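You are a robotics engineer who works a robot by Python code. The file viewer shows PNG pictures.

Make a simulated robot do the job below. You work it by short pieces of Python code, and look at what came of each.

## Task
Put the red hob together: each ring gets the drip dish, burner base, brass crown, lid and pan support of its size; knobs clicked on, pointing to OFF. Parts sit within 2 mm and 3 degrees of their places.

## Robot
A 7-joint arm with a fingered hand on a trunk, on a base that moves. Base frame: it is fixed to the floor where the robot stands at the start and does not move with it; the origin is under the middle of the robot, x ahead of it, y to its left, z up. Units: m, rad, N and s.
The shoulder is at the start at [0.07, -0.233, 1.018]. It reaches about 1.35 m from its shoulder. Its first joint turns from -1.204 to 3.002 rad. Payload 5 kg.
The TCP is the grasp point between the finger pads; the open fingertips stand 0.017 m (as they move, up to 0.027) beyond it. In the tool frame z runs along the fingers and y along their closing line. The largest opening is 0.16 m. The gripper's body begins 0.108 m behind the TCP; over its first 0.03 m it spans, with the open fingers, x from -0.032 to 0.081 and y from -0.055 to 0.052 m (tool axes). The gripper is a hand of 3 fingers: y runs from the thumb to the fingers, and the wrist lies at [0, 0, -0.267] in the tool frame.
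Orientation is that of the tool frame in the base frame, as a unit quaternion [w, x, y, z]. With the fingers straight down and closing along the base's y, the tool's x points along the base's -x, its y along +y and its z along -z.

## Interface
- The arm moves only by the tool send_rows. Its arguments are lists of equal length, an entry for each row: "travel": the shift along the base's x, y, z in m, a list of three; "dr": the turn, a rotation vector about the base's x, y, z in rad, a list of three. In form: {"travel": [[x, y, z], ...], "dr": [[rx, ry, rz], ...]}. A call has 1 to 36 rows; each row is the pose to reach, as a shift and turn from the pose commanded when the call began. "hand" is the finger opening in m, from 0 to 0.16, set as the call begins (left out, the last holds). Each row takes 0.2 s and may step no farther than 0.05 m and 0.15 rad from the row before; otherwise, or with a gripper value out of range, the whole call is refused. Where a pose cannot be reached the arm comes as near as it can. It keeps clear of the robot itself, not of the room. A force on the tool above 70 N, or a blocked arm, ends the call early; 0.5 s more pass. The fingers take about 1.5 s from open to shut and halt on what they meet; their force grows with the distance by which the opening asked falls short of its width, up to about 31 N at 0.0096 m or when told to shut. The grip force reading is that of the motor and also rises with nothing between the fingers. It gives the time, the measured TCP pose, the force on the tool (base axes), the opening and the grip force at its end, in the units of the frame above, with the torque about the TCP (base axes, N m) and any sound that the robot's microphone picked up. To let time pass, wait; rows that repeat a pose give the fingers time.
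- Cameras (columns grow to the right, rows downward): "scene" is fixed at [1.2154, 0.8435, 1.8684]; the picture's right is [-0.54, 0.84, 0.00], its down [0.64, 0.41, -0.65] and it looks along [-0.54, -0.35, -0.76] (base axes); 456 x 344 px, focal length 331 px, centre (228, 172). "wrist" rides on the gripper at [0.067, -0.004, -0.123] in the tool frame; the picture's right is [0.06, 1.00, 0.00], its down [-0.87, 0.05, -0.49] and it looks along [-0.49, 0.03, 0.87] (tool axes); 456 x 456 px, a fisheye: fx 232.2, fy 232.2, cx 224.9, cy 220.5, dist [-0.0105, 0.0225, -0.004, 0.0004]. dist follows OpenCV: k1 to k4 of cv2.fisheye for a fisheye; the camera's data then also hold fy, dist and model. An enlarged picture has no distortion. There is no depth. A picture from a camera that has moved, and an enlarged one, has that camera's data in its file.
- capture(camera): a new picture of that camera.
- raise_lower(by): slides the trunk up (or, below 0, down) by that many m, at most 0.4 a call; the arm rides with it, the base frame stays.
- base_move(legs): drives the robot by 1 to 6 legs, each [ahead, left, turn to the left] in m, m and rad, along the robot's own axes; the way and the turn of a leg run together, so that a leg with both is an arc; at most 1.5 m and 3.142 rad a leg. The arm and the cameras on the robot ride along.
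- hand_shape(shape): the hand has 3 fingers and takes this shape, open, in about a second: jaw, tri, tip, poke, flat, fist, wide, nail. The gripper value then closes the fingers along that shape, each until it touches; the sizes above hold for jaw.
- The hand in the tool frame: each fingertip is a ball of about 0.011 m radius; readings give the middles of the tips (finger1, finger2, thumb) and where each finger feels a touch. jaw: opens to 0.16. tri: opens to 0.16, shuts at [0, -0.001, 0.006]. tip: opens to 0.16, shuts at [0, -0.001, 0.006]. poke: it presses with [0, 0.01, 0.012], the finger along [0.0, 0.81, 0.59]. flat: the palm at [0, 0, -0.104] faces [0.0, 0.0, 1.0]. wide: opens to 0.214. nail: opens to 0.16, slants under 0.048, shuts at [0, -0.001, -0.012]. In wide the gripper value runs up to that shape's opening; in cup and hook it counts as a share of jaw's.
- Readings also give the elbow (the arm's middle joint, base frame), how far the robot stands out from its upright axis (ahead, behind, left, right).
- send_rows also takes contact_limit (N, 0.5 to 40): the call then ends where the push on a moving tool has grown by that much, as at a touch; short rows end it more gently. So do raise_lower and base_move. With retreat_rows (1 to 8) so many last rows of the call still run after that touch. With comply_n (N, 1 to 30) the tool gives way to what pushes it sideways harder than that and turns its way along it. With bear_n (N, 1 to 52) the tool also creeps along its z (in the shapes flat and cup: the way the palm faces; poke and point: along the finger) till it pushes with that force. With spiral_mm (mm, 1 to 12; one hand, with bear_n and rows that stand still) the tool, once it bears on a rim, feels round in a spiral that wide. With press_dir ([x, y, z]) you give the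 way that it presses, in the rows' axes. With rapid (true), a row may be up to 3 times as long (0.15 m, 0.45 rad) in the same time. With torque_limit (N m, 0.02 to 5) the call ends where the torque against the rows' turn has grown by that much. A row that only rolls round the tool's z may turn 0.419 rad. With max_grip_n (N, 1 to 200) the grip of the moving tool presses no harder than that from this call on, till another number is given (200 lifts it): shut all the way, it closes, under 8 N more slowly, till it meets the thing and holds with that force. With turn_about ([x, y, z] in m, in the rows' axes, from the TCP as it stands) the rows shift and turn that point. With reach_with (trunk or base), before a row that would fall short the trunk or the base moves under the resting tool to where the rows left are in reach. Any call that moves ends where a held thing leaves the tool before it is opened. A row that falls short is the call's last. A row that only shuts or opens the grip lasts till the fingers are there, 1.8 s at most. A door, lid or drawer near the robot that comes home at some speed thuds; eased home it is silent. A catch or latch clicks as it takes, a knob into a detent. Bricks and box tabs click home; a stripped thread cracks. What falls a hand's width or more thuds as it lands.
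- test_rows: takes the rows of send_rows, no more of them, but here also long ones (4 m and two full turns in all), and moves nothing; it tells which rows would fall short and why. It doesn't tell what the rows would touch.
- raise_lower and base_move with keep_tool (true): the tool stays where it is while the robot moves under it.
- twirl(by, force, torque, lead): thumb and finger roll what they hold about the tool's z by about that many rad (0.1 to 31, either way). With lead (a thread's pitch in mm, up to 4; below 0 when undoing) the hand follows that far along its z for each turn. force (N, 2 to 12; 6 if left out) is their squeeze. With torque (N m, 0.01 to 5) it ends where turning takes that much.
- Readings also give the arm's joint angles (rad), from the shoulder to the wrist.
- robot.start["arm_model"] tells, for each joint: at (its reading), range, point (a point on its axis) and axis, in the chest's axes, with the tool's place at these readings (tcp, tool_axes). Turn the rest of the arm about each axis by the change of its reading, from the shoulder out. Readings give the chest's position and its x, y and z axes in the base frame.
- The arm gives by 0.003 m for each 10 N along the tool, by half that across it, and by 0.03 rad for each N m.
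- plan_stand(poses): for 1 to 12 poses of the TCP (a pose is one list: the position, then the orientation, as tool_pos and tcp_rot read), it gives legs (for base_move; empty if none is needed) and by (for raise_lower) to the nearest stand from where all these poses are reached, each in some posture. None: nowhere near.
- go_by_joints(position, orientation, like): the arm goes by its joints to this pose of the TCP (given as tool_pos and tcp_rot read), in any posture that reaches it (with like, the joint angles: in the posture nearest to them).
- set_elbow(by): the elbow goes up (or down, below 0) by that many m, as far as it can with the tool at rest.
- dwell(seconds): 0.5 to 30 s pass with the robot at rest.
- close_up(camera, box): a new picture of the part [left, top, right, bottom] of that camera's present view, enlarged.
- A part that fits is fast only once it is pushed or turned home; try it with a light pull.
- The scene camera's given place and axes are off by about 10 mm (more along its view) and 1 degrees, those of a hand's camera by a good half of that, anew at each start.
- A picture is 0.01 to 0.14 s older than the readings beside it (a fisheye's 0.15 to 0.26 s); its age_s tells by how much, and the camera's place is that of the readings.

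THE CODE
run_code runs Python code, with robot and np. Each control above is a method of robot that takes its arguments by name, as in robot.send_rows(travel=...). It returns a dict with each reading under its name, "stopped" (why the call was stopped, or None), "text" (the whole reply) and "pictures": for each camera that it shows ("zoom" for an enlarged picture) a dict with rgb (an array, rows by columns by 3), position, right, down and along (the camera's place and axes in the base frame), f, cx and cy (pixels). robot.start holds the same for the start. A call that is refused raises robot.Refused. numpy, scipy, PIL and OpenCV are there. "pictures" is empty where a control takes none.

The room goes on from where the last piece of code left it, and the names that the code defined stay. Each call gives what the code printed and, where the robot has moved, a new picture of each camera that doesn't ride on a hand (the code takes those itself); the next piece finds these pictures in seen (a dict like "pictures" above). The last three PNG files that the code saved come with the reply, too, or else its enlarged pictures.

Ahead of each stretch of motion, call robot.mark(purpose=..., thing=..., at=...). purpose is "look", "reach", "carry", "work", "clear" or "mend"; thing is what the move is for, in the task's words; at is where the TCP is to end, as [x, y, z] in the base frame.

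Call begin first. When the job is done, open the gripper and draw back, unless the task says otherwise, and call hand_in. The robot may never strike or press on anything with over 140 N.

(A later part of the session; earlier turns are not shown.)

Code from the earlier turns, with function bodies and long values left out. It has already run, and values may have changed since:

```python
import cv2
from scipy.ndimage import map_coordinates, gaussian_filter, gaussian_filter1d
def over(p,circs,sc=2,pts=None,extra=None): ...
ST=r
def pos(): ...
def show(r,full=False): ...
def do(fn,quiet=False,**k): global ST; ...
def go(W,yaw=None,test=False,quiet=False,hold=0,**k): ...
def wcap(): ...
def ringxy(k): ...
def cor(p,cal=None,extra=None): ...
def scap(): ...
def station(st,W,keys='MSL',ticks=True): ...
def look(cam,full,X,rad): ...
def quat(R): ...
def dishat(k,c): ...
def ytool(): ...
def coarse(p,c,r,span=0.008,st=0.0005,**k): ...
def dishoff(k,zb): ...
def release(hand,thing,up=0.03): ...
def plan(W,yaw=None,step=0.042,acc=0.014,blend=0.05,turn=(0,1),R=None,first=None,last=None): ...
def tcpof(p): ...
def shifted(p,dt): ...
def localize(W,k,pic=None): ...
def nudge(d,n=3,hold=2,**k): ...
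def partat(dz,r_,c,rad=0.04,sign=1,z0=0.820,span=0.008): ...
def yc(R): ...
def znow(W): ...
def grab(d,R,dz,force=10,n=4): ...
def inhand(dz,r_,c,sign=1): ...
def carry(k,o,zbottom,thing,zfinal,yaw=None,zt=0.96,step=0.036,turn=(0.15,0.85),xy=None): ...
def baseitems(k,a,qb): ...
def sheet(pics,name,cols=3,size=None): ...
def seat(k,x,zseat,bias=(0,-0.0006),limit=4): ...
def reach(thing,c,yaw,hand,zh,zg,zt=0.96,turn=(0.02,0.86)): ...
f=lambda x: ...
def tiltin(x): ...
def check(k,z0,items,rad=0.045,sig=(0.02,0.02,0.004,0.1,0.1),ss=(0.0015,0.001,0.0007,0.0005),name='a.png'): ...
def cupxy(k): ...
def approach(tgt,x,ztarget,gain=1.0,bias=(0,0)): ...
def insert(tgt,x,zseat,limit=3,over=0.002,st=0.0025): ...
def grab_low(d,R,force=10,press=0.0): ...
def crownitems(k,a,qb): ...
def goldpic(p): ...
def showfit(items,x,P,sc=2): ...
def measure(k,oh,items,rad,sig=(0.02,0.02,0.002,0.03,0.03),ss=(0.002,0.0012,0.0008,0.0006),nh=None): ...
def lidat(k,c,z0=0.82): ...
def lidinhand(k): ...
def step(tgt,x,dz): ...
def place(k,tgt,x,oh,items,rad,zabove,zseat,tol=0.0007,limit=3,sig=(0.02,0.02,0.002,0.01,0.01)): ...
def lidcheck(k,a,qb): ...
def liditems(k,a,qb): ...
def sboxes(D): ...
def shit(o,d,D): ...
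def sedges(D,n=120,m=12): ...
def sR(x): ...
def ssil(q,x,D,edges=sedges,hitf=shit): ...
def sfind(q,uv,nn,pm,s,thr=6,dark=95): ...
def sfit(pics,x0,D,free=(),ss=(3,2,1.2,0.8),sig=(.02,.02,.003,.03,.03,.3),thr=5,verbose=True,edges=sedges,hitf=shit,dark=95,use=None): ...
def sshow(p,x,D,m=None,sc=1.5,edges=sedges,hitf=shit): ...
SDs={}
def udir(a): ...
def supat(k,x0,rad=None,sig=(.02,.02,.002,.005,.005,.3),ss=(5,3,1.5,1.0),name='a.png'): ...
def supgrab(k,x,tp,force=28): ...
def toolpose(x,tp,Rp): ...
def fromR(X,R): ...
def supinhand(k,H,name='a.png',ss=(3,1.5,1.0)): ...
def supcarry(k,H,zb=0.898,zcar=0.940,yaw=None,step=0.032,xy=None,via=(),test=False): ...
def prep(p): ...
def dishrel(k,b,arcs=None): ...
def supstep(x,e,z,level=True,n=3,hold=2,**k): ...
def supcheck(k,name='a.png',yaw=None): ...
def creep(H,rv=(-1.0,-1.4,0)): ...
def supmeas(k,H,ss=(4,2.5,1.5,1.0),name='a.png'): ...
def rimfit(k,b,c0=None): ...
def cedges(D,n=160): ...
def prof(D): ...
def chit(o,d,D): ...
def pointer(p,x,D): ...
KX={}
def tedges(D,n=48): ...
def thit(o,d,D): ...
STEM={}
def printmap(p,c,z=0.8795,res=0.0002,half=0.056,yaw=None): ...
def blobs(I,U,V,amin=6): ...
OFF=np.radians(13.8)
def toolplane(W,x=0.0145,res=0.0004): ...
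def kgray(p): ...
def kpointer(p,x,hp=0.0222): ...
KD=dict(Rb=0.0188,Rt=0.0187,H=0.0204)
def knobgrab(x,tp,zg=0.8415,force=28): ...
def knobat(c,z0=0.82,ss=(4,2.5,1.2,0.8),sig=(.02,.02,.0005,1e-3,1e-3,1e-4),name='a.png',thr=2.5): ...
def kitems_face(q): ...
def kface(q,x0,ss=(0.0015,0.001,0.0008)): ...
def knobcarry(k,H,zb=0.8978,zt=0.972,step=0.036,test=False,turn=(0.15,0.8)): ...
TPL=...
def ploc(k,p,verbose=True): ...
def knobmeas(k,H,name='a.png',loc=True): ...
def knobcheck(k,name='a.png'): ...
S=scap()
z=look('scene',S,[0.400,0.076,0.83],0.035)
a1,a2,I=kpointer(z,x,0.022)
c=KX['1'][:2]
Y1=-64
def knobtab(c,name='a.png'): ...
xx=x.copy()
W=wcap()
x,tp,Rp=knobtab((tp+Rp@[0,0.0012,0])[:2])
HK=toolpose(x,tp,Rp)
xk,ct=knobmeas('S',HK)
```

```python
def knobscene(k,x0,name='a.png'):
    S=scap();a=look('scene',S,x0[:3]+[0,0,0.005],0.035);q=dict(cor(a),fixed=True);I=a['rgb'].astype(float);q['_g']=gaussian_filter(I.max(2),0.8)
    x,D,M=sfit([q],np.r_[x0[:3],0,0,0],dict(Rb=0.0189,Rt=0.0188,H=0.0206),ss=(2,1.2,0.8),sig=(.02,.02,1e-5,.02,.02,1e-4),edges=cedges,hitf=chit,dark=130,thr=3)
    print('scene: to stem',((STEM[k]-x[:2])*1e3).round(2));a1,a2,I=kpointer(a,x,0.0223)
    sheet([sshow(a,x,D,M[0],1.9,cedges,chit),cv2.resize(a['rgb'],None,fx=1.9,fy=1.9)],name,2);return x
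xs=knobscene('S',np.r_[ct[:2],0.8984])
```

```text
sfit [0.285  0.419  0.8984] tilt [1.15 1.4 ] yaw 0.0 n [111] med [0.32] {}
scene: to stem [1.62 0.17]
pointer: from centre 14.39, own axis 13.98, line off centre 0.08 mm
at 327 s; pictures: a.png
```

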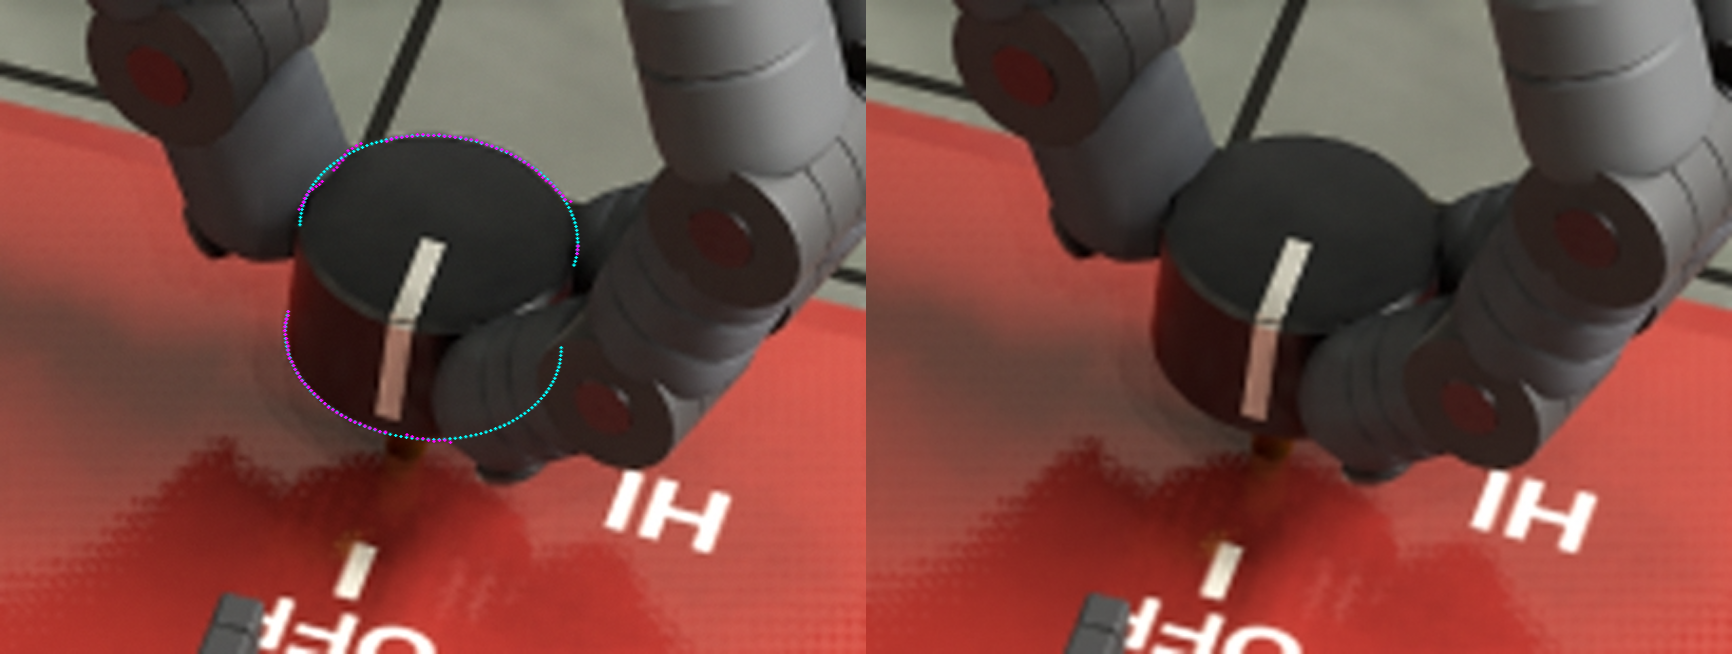

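```python
def knobpress(dxy,rv,zb0,limit=4):
    robot.mark(purpose='carry',thing='knob',at=[*(pos()[:2]+dxy),0.901])
    z0=pos()[2];tot=zb0-0.8795+0.001
    dzs=np.r_[0.001,0.0025,0.005,0.008,0.011,np.linspace(0.0135,tot,4)]
    T=[[dxy[0]*min(1,(i+1)/1.5),dxy[1]*min(1,(i+1)/1.5),-z] for i,z in enumerate(dzs)]
    r=do('send_rows',travel=T,dr=[(np.array(rv)*min(1,(i+1)/2)).tolist() for i in range(len(T))],contact_limit=limit)
    print('sank',round(z0-pos()[2],4),'bottom at',round(zb0-(z0-pos()[2]),4));return r
r=knobpress([0.0005,-0.0002],np.radians([1.0,-0.7,0]),0.899)
xk,ct=knobmeas('S',HK)
```

```text
t: 329.2; tool_pos: [0.2854, 0.4177, 0.9011]; force: [-0.2, 0.2, -2.4]; torque: [0.03, 0.0, 0.02]; gripper_width: 0.029; finger_force: 24.6; fingertips: [[0.0153, 0.0238, 0.005], [-0.0151, 0.0242, 0.0057], [0.0004, -0.0242, 0.0036]]; touch: [[0.0108, 0.0176, 0.0049], [-0.0101, 0.0187, 0.0059], [0.0003, -0.0157, 0.004]]; joint angles: [1.473, 1.22, -1.981, 2.203, -1.152, -0.33, 1.447]; joints allow a turn about the tool's z of: [1.571, -4.363]; heard: snap; stopped in row 9: the force on the tool changed by as much as was asked; the commanded pose now lies on the row's line, as far along as the tool got | yaw -2.86 lean [10.6 23.7]
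sank 0.0186 bottom at 0.8804
ploc ['O', 'L'] [-0.37  1.47  0.08] res mm [-0.02  0.03  0.02 -0.03]
pointer: from centre 13.76, own axis 13.82, line off centre -0.01 mm
top [0.2868 0.4191 0.8795] bottom [0.2867 0.4184 0.8795] med 0.71 1.16 tilt [0.3 1.9]
in hand [ 0.1  0.7 21. ] | to stem mm: bottom [-0.03  0.81] top [-0.13  0.06] | pointer-OFF 0.0
at 329 s; pictures: scene, a.png
```

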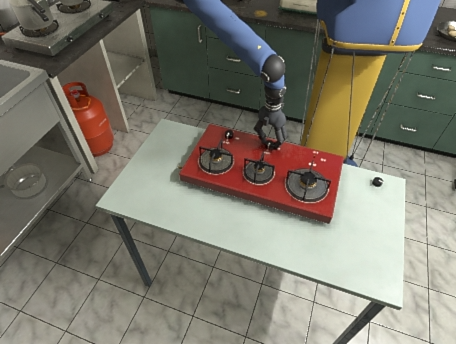

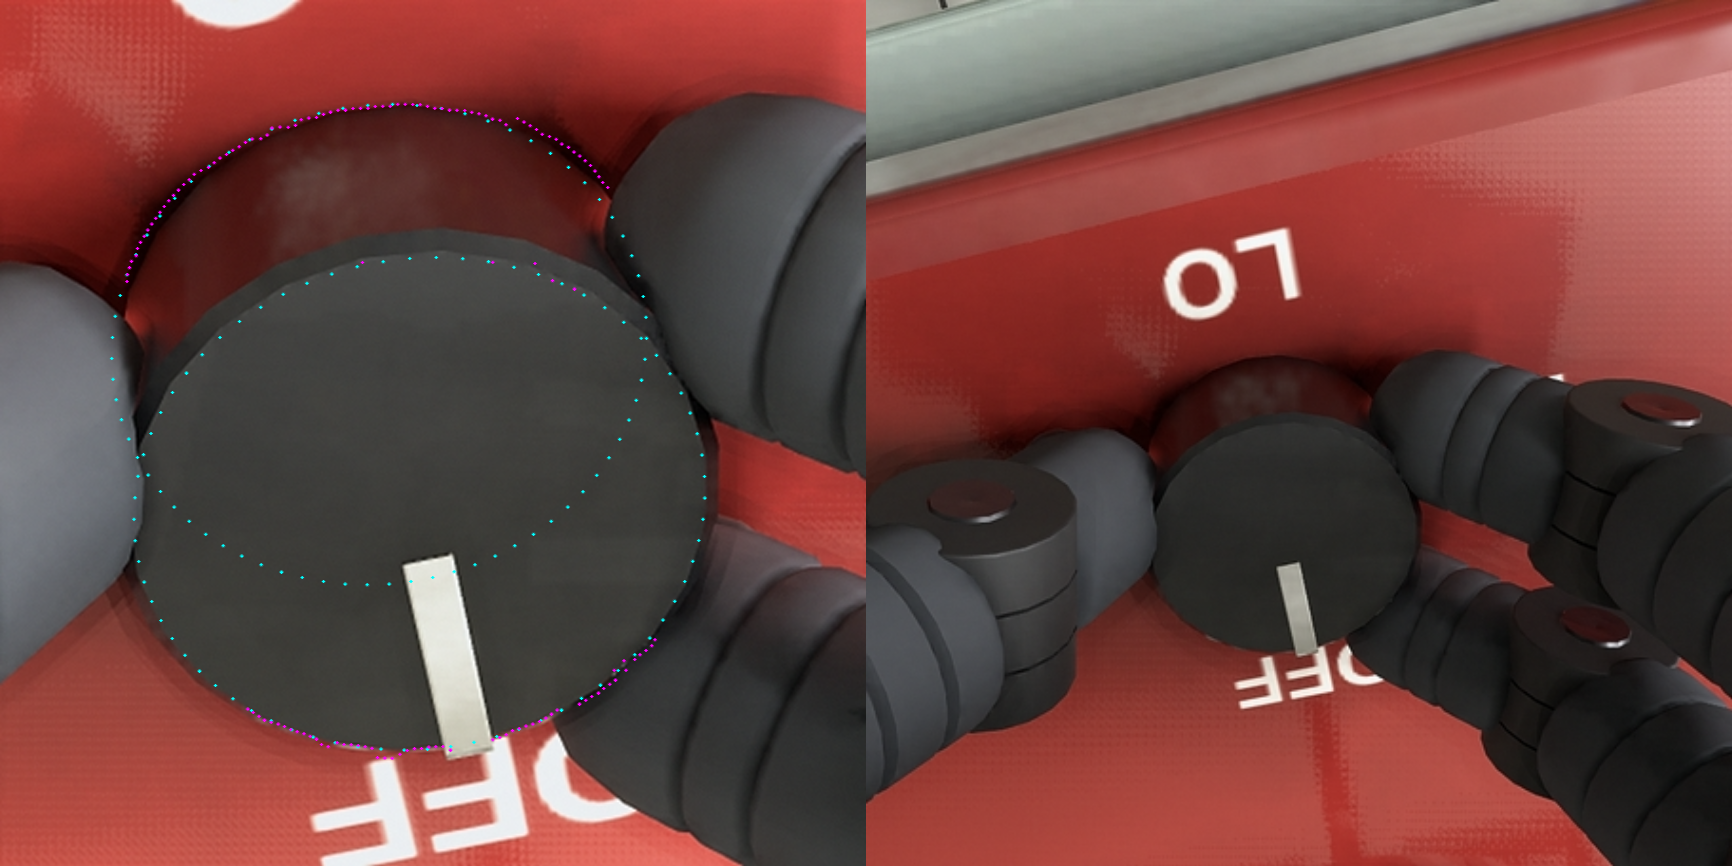

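```python
def pulltest():
    robot.mark(purpose='work',thing='knob',at=[*pos()[:2],pos()[2]+0.001]);z0=pos()[2]
    r=do('send_rows',travel=[[0,0,0.0006],[0,0,0.001],[0,0,0.001],[0,0,0.001]],dr=[[0,0,0]]*4)
    import re
    mf=float(re.search(r'mean force: \[[^,]*,[^,]*,([^\]]*)\]',r['text']).group(1));print('rose',round(pos()[2]-z0,4),'mean pull',mf);return mf
mf=pulltest()
assert mf<-2.5
release(0.05,'knob',up=0.03);show(ST)
knobcheck('S')
xs=knobscene('S',np.r_[STEM['S'],0.8797],name='b.png')
```

```text
t: 330.1; tool_pos: [0.2853, 0.4175, 0.9016]; force: [-0.3, 0.8, -8.5]; mean force: [-0.37, 1.67, -7.57]; torque: [0.04, 0.0, 0.01]; gripper_width: 0.029; finger_force: 27.6; fingertips: [[0.0155, 0.0238, 0.006], [-0.0151, 0.0242, 0.0057], [0.0004, -0.0242, 0.0036]]; touch: [[0.0113, 0.0171, 0.0051], [-0.0097, 0.0185, 0.0068], [0.0001, -0.0147, 0.0032]]; joint angles: [1.475, 1.22, -1.981, 2.204, -1.154, -0.33, 1.449]; joints allow a turn about the tool's z of: [1.571, -4.363] | yaw -2.86 lean [10.5 21.7]
rose 0.0005 mean pull -7.57
t: 333.7; tool_pos: [0.286, 0.418, 0.9333]; force: [0.5, -0.6, 0.3]; torque: [-0.04, -0.02, 0.0]; gripper_width: 0.0518; finger_force: 0.0; fingertips: [[0.0151, 0.0359, 0.0061], [-0.0151, 0.0356, 0.0071], [0.0002, -0.0369, 0.0038]]; joint angles: [1.511, 1.241, -1.946, 2.239, -1.213, -0.293, 1.477]; joints allow a turn about the tool's z of: [1.396, -4.363] | yaw -2.86 lean [12.5 21.7]
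ploc ['O', 'L', 'I', 'O2'] [1.07 0.13 0.11] res mm [-0.05  0.    0.03 -0.02  0.01 -0.13  0.    0.14]
pointer: from centre 13.99, own axis 13.93, line off centre 0.01 mm
top off stem [ 0.28 -0.01] med 2.64 pointer-OFF [0.19 0.13]
sfit [0.2867 0.4191 0.8797] tilt [0.01 0.16] yaw -0.0 n [157] med [0.26] {}
scene: to stem [-0.01  0.03]
pointer: from centre 14.87, own axis 13.77, line off centre 0.19 mm
at 334 s; pictures: scene, a.png, b.png
```

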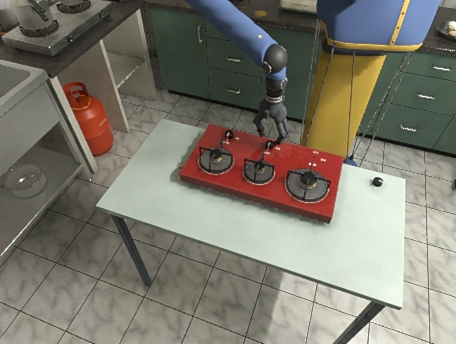

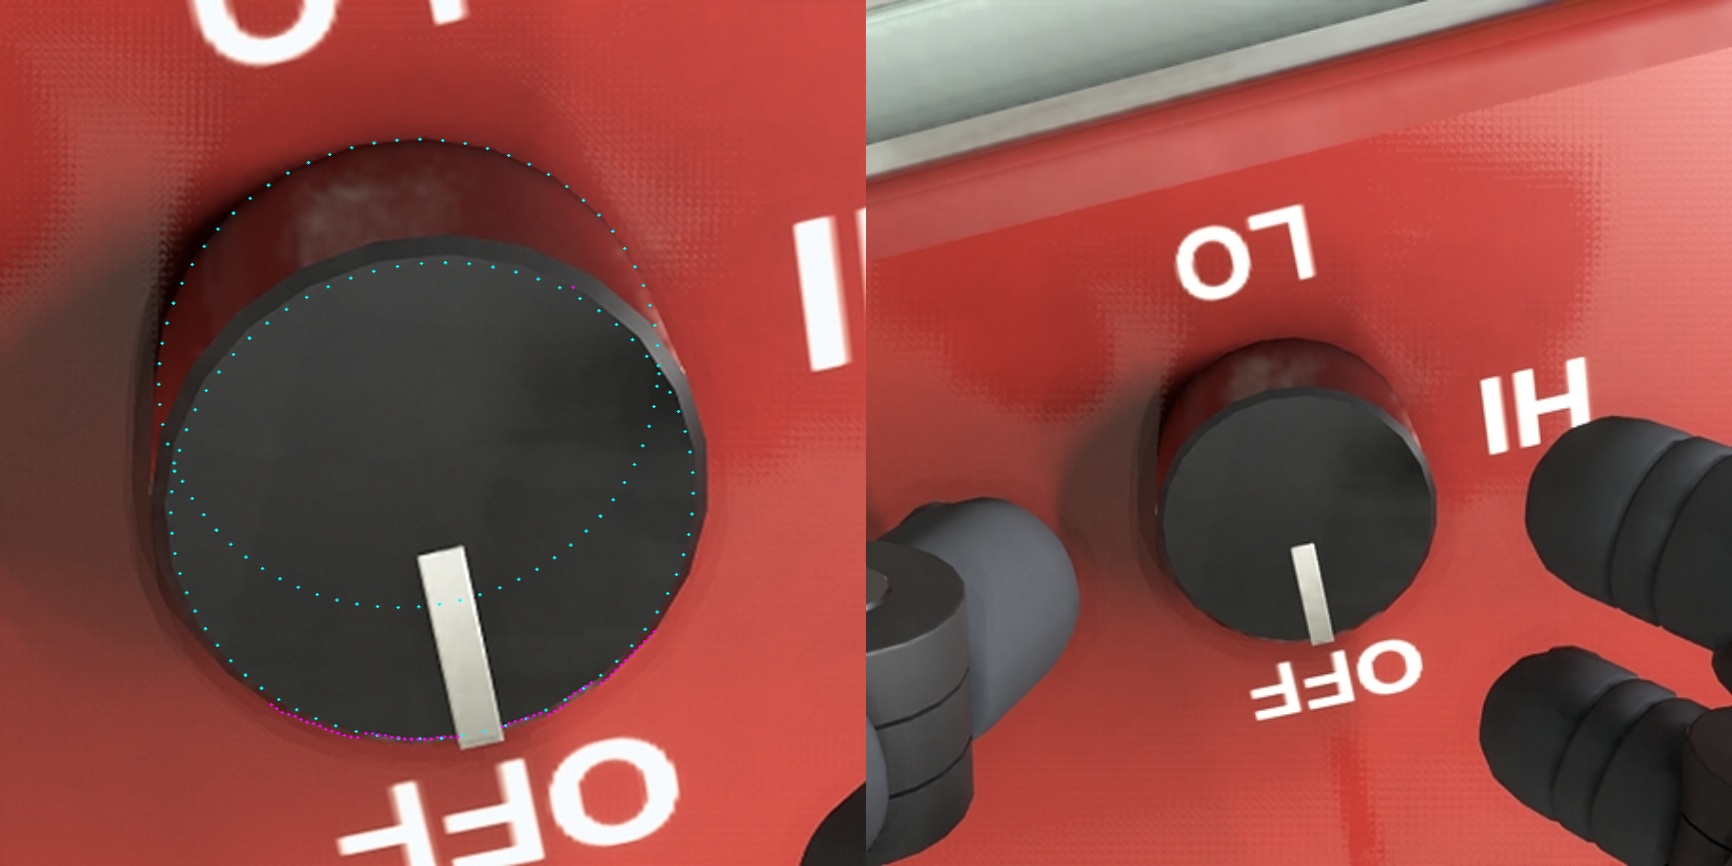

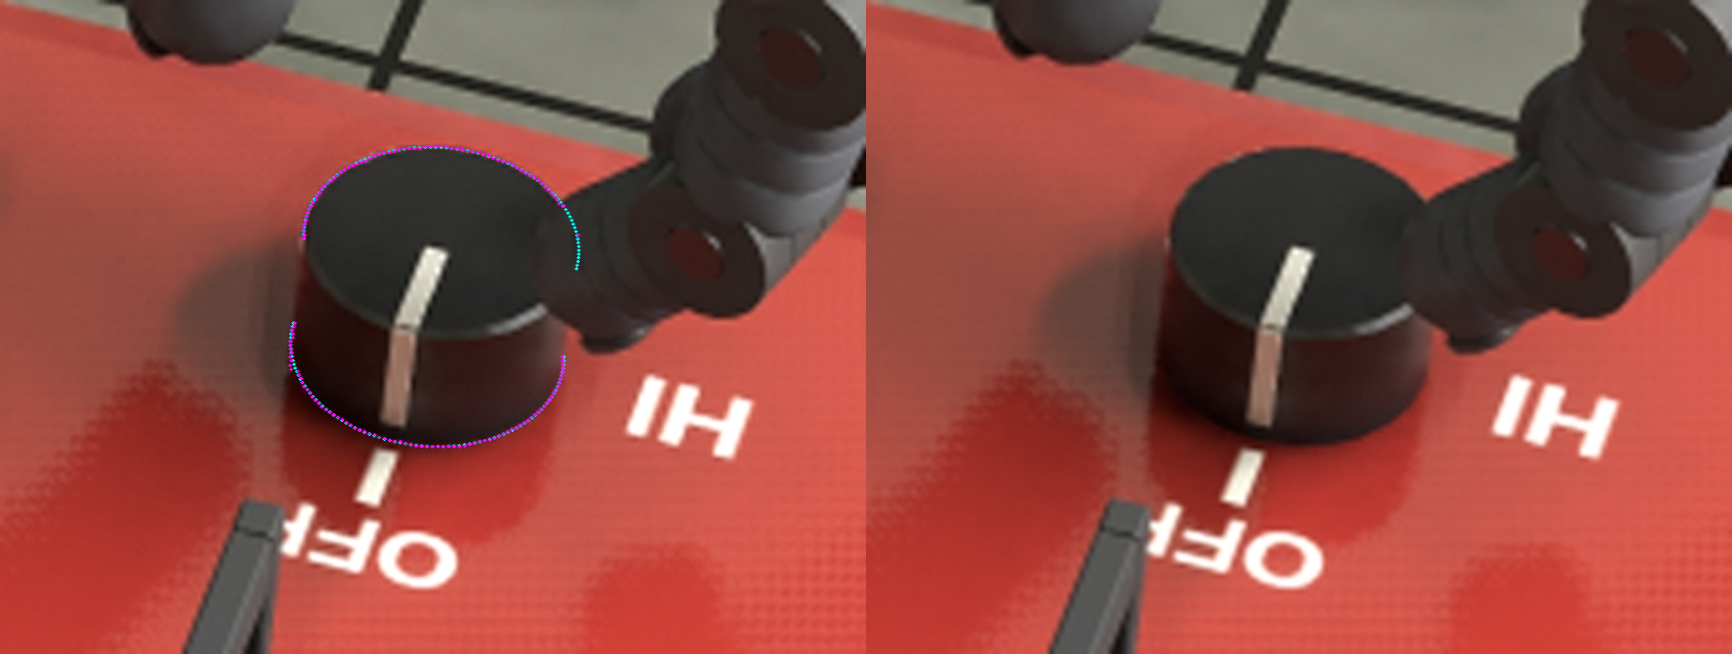

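```python
c=KX['3'][:2];Y3=68
go([[*pos()[:2],0.955],[*c,0.955],[*c,0.8415]],yaw=Y3,blend=[0.02,0.04],test=True)
r=reach('knob',c,Y3,0.056,0.866,0.8415,zt=0.955,turn=(0.1,0.85))
x,tp,Rp=knobtab(c)
```

```text
16 every row is in reach
fingertips at the last pose, as now bent (base frame): [[0.138, 0.859, 0.834], [0.149, 0.887, 0.834], [0.211, 0.845, 0.836]]
t: 337.5; tool_pos: [0.1759, 0.8583, 0.8649]; force: [-0.4, 0.1, 1.1]; torque: [-0.02, 0.0, -0.03]; gripper_width: 0.0573; finger_force: 0.0; fingertips: [[0.0149, 0.0375, 0.0058], [-0.0154, 0.0375, 0.0067], [0.0007, -0.0405, 0.0038]]; joint angles: [1.473, 0.281, -1.988, 1.857, -1.168, -0.218, 0.845]; joints allow a turn about the tool's z of: [2.269, -4.014] | yaw 67.98 lean [-1.7 -1.1]
sfit [0.1766 0.8596 0.82  ] tilt [ 0. -0.] yaw -0.0 n [94] med [0.27] {}
pointer: from centre 86.09, own axis 85.93, line off centre 0.03 mm
face [0.1766 0.8597 0.82  ] med 0.39 offset from tcp [  0.7   0.7 -45.7] tool [-0.8 -0.5 45.7]
at 338 s; pictures: scene, a.png
```

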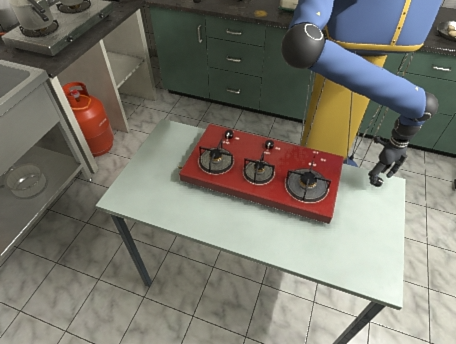

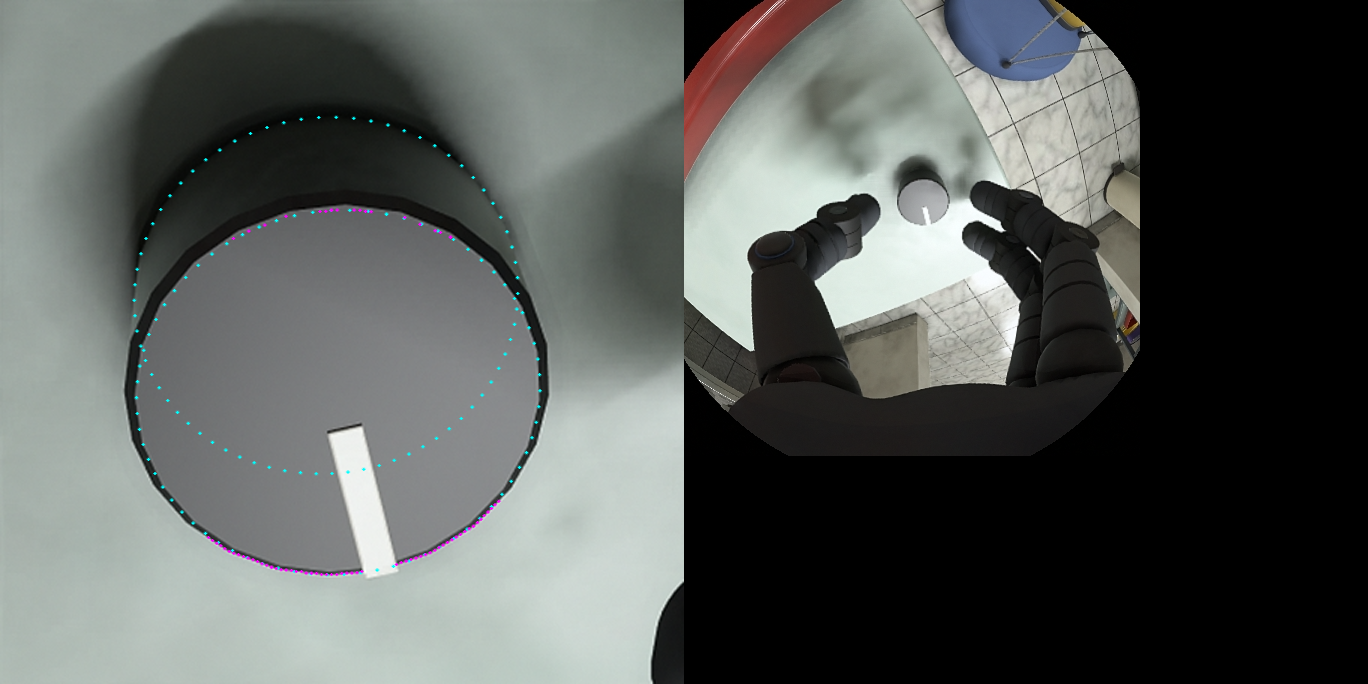

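```python
xx=x.copy();xx[:2]=tp[:2]+0.7*(x[:2]-tp[:2])
r=knobgrab(xx,tp)
W=wcap();tp,Rp=tcpof(W)
x,tp,Rp=knobtab((tp+Rp@[0,0.0012,0])[:2])
HK=toolpose(x,tp,Rp)
```

```text
at [0.1792 0.8585 0.8412] [0.0, -0.5, 0.6] None
t: 340.7; tool_pos: [0.1792, 0.8585, 0.8409]; force: [1.2, 0.6, 2.8]; mean force: [-0.05, -0.07, 0.54]; torque: [0.06, 0.03, 0.02]; gripper_width: 0.0295; finger_force: 21.0; fingertips: [[0.0157, 0.0235, 0.0061], [-0.0151, 0.0233, 0.0058], [0.0004, -0.0247, 0.004]]; touch: [[0.0105, 0.0168, 0.0061], [-0.0095, 0.0191, 0.0073], [0.0006, -0.0169, 0.0041]]; joint angles: [1.442, 0.278, -2.0, 1.824, -1.147, -0.239, 0.817]; joints allow a turn about the tool's z of: [2.269, -4.014] | yaw 67.98 lean [-1.1  1.7]
sfit [0.1773 0.8603 0.82  ] tilt [0. 0.] yaw 0.0 n [55] med [1.36] {}
pointer: from centre 84.64, own axis 84.11, line off centre 0.09 mm
face [0.1774 0.8594 0.82  ] med 1.01 offset from tcp [ -1.3   0.9 -21.2] tool [-0.3  1.5 21.2]
at 341 s; pictures: scene, a.png
```

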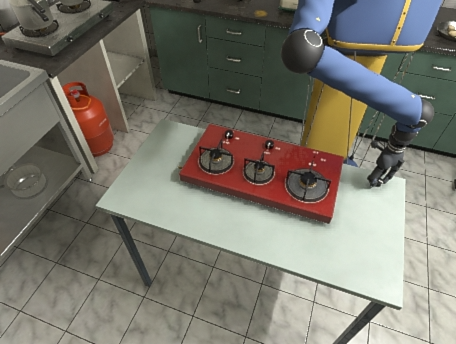

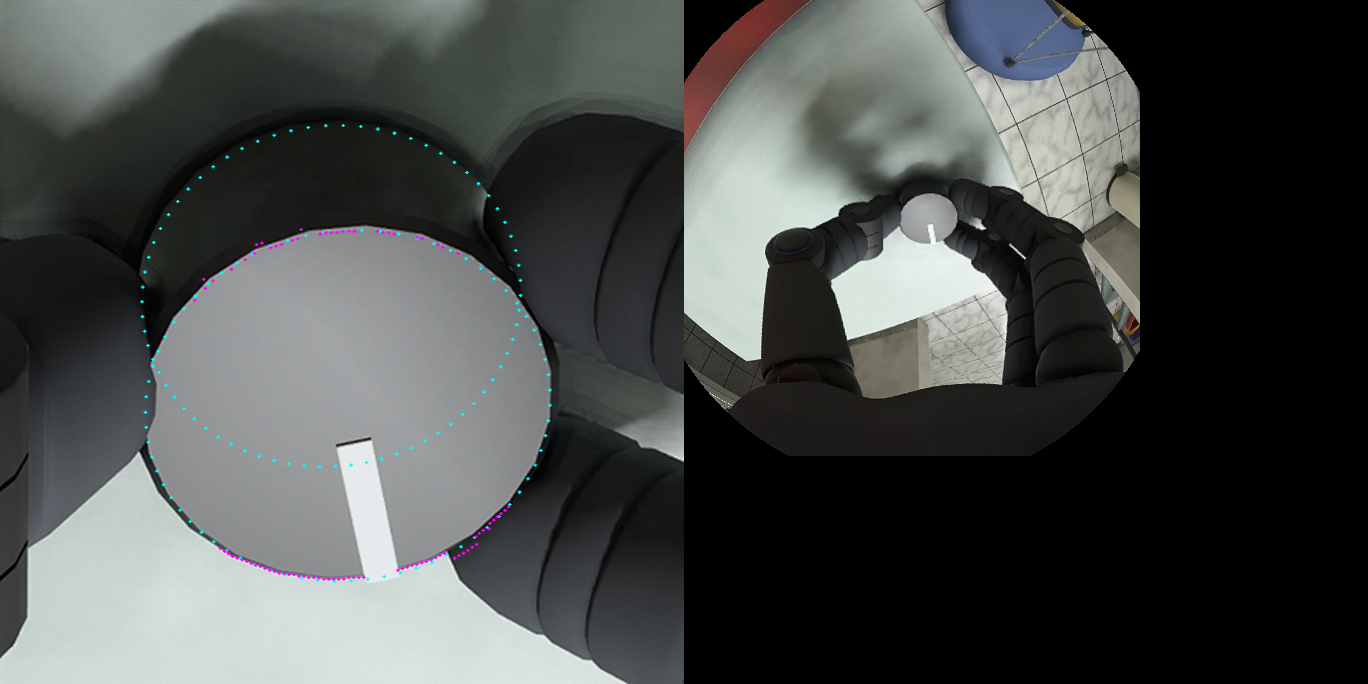

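```python
HK=(HK[0]+[0.0003,-0.0006,0],HK[1])
r=knobcarry('L',HK,zt=0.955,turn=(0.14,0.8))
xk,ct=knobmeas('L',HK)
xs=knobscene('L',np.r_[ct[:2],xk[2]],name='b.png')
```

```text
t: 344.5; tool_pos: [0.2413, 0.6018, 0.9202]; force: [0.0, -0.5, 0.9]; mean force: [-0.22, -0.17, 0.01]; torque: [0.03, -0.02, 0.04]; gripper_width: 0.0281; finger_force: 19.4; fingertips: [[0.0157, 0.0235, 0.0061], [-0.0151, 0.0233, 0.0058], [0.0004, -0.0247, 0.004]]; touch: [[0.0113, 0.0169, 0.0051], [-0.0101, 0.0179, 0.008], [-0.0004, -0.0162, 0.0036]]; joint angles: [1.559, 0.792, -2.03, 2.194, -1.19, -0.283, 1.871]; joints allow a turn about the tool's z of: [1.047, -4.887] | yaw -2.29 lean [4.  1.9]
ploc ['O', 'L'] [-1.08  1.73  0.05] res mm [-0.    0.03  0.   -0.03]
pointer: from centre 18.75, own axis 13.99, line off centre 0.83 mm
top [0.24   0.604  0.8994] bottom [0.2392 0.6039 0.8994] med 0.63 2.03 tilt [2.  0.3]
in hand [ 1.1  0.4 21.2] | to stem mm: bottom [ 2.33 -0.17] top [ 1.56 -0.28] | pointer-OFF 1.78
sfit [0.2419 0.6049 0.8994] tilt [0.62 1.1 ] yaw 0.0 n [100] med [0.25] {}
scene: to stem [-0.3  -1.15]
pointer: from centre 14.50, own axis 14.23, line off centre 0.04 mm
at 345 s; pictures: scene, a.png, b.png
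```

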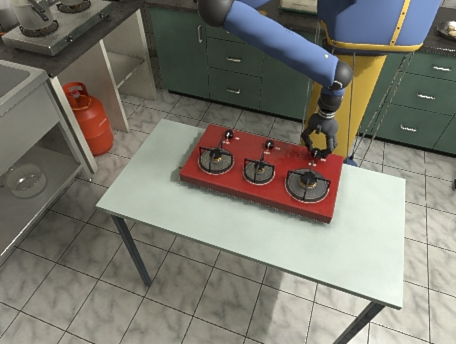

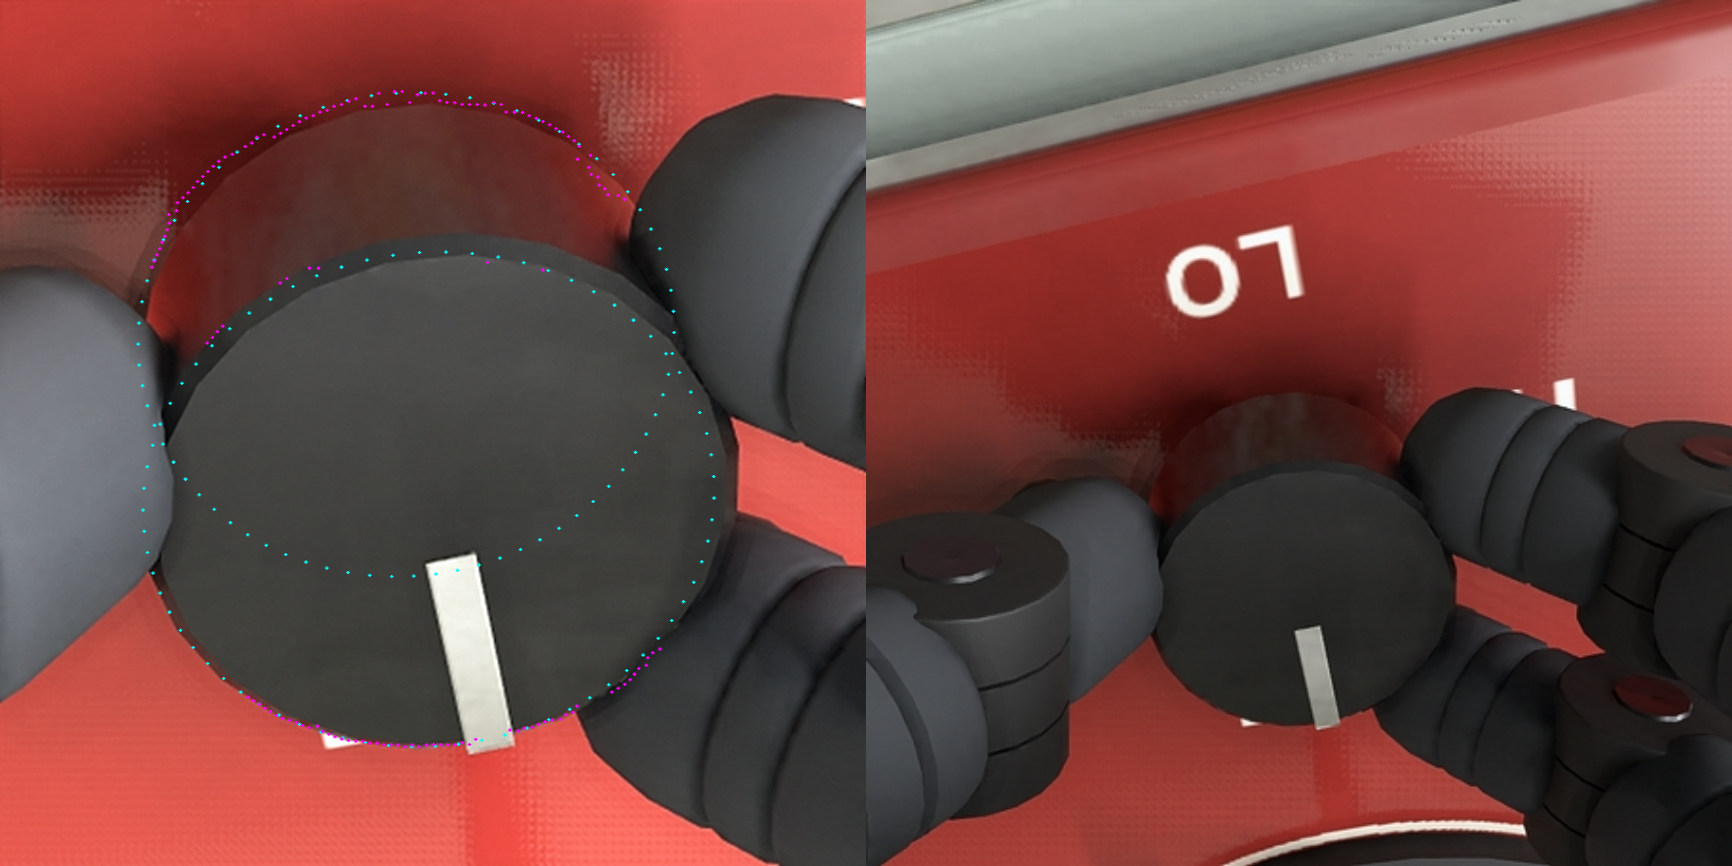

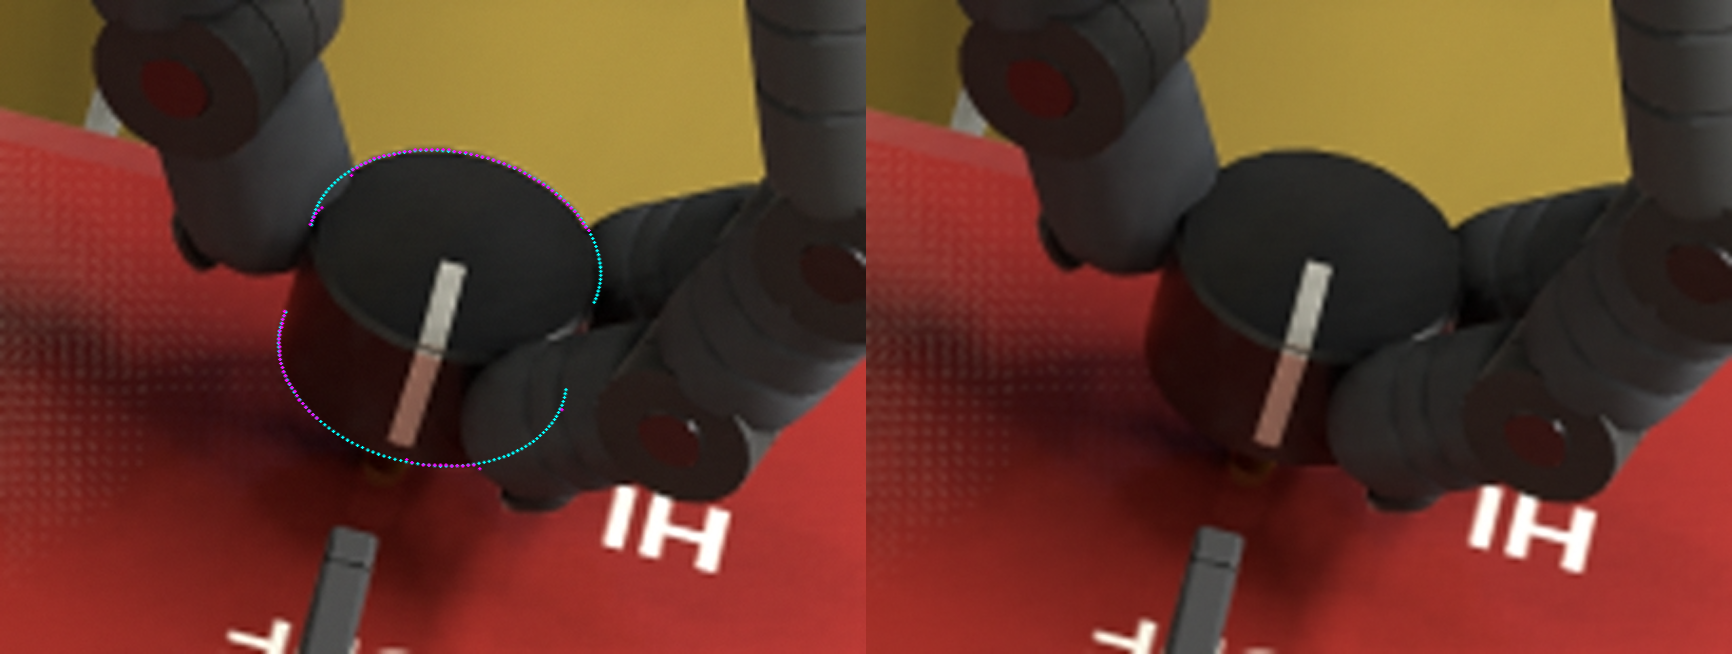

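```python
r=knobpress([0.0006,-0.0011],np.radians([0.4,-0.2,-0.2]),0.8988)
print('snap' in r['text'])
xk,ct=knobmeas('L',HK)
```

```text
t: 347.0; tool_pos: [0.2417, 0.601, 0.9005]; force: [-1.5, 1.1, -3.2]; torque: [0.08, -0.02, 0.0]; gripper_width: 0.0287; finger_force: 25.4; fingertips: [[0.0149, 0.0218, 0.0055], [-0.0143, 0.0233, 0.0063], [0.0004, -0.0247, 0.004]]; touch: [[0.0111, 0.0172, 0.0062], [-0.0099, 0.0179, 0.0065], [-0.0007, -0.0158, 0.0032]]; joint angles: [1.524, 0.803, -2.032, 2.178, -1.161, -0.316, 1.847]; joints allow a turn about the tool's z of: [1.047, -4.887]; heard: snap; stopped in row 9: the force on the tool changed by as much as was asked; the commanded pose now lies on the row's line, as far along as the tool got | yaw -2.75 lean [ 6.4 17.8]
sank 0.0197 bottom at 0.8791
True
ploc ['O', 'L'] [-0.82 -0.41  0.11] res mm [-0.07  0.03  0.07 -0.03]
pointer: from centre 12.57, own axis 13.57, line off centre -0.17 mm
top [0.2412 0.6038 0.8801] bottom [0.2413 0.6031 0.8801] med 0.9 1.35 tilt [-0.2  2. ]
in hand [ 0.2  0.3 21.2] | to stem mm: bottom [0.29 0.66] top [ 0.36 -0.11] | pointer-OFF -0.56
at 347 s; pictures: scene, a.png
```

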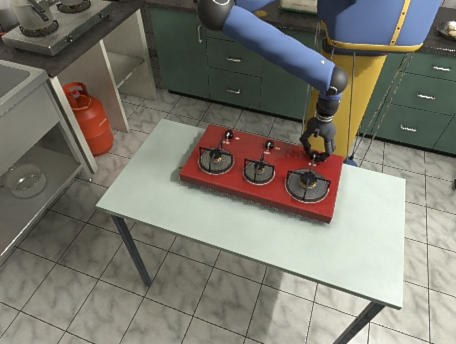

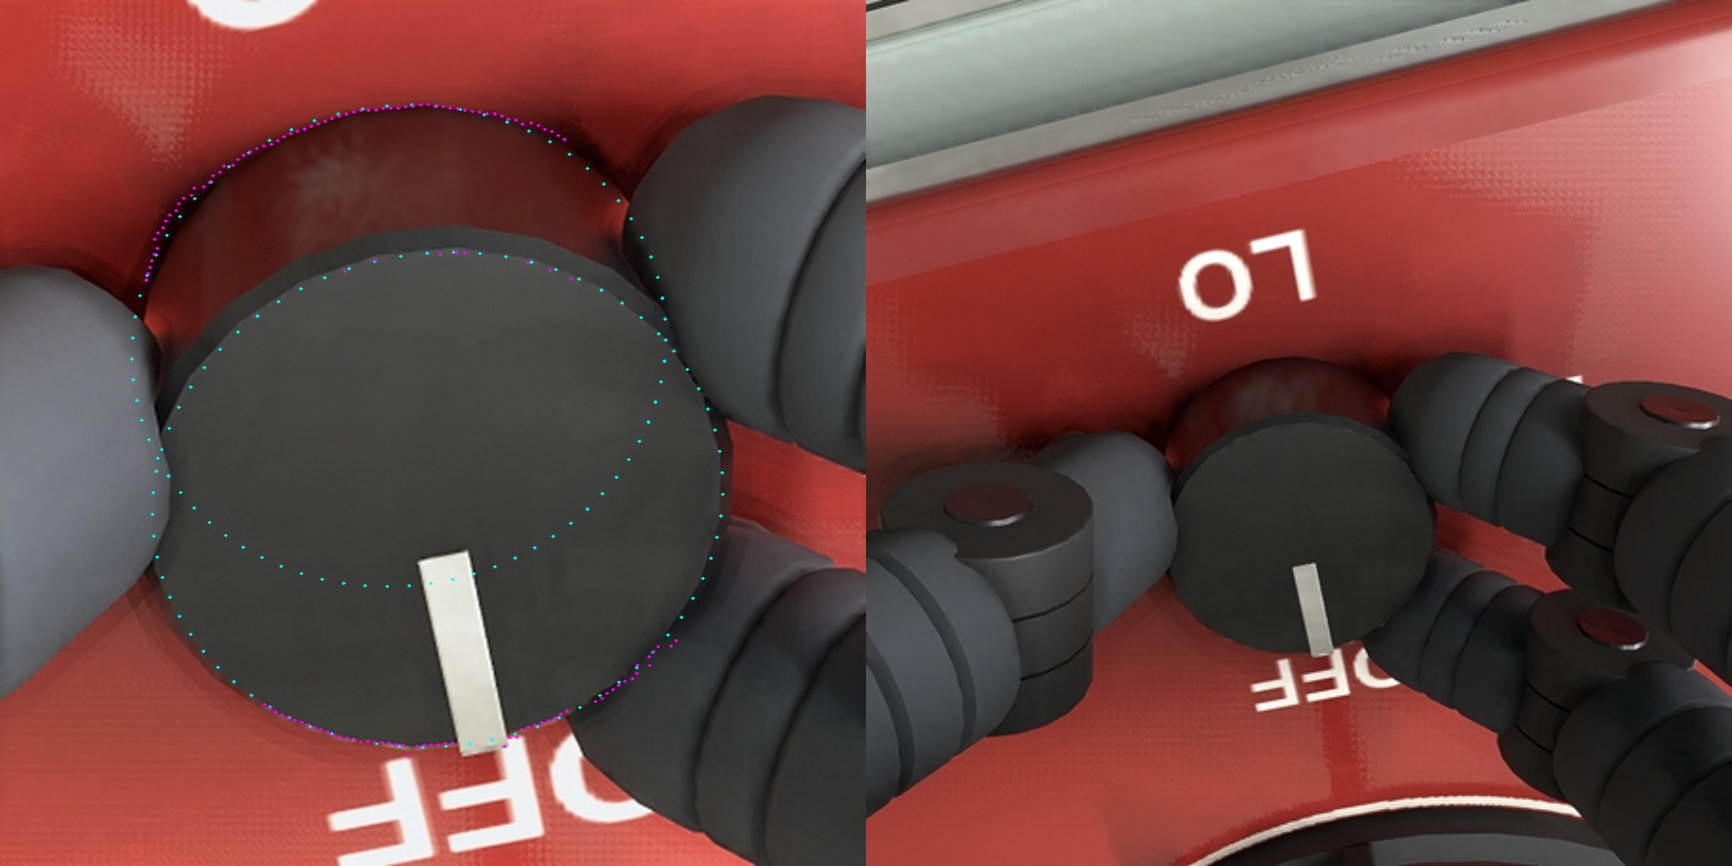

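```python
mf=pulltest()
assert mf<-2.5
p_=pos();u=udir(OFF)
zs_=[0,0,0.003,0.013,0.03,0.055,0.085,0.115,0.14,0.157,0.165,0.165];bk=[0,0,0,0,0,0.001,0.005,0.013,0.023,0.033,0.04,0.04]
robot.mark(purpose='clear',thing='knob',at=[*(p_[:2]-0.04*u),p_[2]+0.165])
r=do('send_rows',travel=[[*(-b_*u).round(5).tolist(),z] for z,b_ in zip(zs_,bk)],dr=[[0,0,0]]*len(zs_),hand=0.06)
S=scap();W=wcap()
for k in 'MSL':
    print(k);knobscene(k,np.r_[STEM[k],0.8797],name='c.png')
A=[look('scene',S,[*ringxy(k),0.9],SDs[k]['Ro']+0.02) for k in 'MSL'];B=[look('scene',S,[*STEM[k],0.885],0.04) for k in 'MSL']
sheet([cv2.resize(p['rgb'],None,fx=1.3,fy=1.3,interpolation=cv2.INTER_CUBIC) for p in A+B],'a.png',3)
z=look('scene',S,[0.40,0.45,0.88],0.34);sheet([cv2.resize(z['rgb'],None,fx=2.2,fy=2.2,interpolation=cv2.INTER_CUBIC),cv2.resize(W['rgb'],None,fx=1.66,fy=1.66)],'b.png',2)
```

```text
t: 347.9; tool_pos: [0.2417, 0.6009, 0.9006]; force: [-0.7, 0.8, -4.8]; mean force: [-0.5, 1.13, -4.7]; torque: [0.05, 0.01, -0.01]; gripper_width: 0.0283; finger_force: 28.2; fingertips: [[0.0149, 0.0218, 0.0055], [-0.0143, 0.0233, 0.0063], [0.0001, -0.0242, 0.004]]; touch: [[0.0113, 0.0174, 0.006], [-0.0106, 0.018, 0.0068], [0.0002, -0.016, 0.0043]]; joint angles: [1.524, 0.803, -2.032, 2.18, -1.162, -0.316, 1.848]; joints allow a turn about the tool's z of: [1.047, -4.887] | yaw -2.75 lean [ 6.4 17.8]
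rose 0.0001 mean pull -4.7
t: 352.4; tool_pos: [0.2032, 0.5928, 1.0648]; force: [0.6, -0.1, 0.5]; torque: [-0.01, -0.01, -0.01]; gripper_width: 0.0598; finger_force: 0.0; fingertips: [[0.0152, 0.0406, 0.0058], [-0.0153, 0.0401, 0.0061], [0.0003, -0.0414, 0.0043]]; joint angles: [1.815, 0.82, -1.99, 2.416, -1.283, -0.08, 2.079]; joints allow a turn about the tool's z of: [0.873, -5.061] | yaw -2.98 lean [ 6.4 13.8]
M
sfit [0.3295 0.2443 0.8797] tilt [ 0.13 -0.02] yaw 0.0 n [167] med [0.23] {}
scene: to stem [0.17 0.04]
pointer: from centre 15.13, own axis 13.62, line off centre 0.27 mm
S
sfit [0.2866 0.4191 0.8797] tilt [0.1  0.16] yaw -0.0 n [173] med [0.25] {}
scene: to stem [0.03 0.03]
pointer: from centre 14.70, own axis 13.77, line off centre 0.16 mm
L
sfit [0.2414 0.6037 0.8797] tilt [-0.16  0.24] yaw 0.0 n [158] med [0.2] {}
scene: to stem [0.16 0.05]
pointer: from centre 13.69, own axis 13.66, line off centre 0.01 mm
at 352 s; pictures: scene, c.png, a.png, b.png
```

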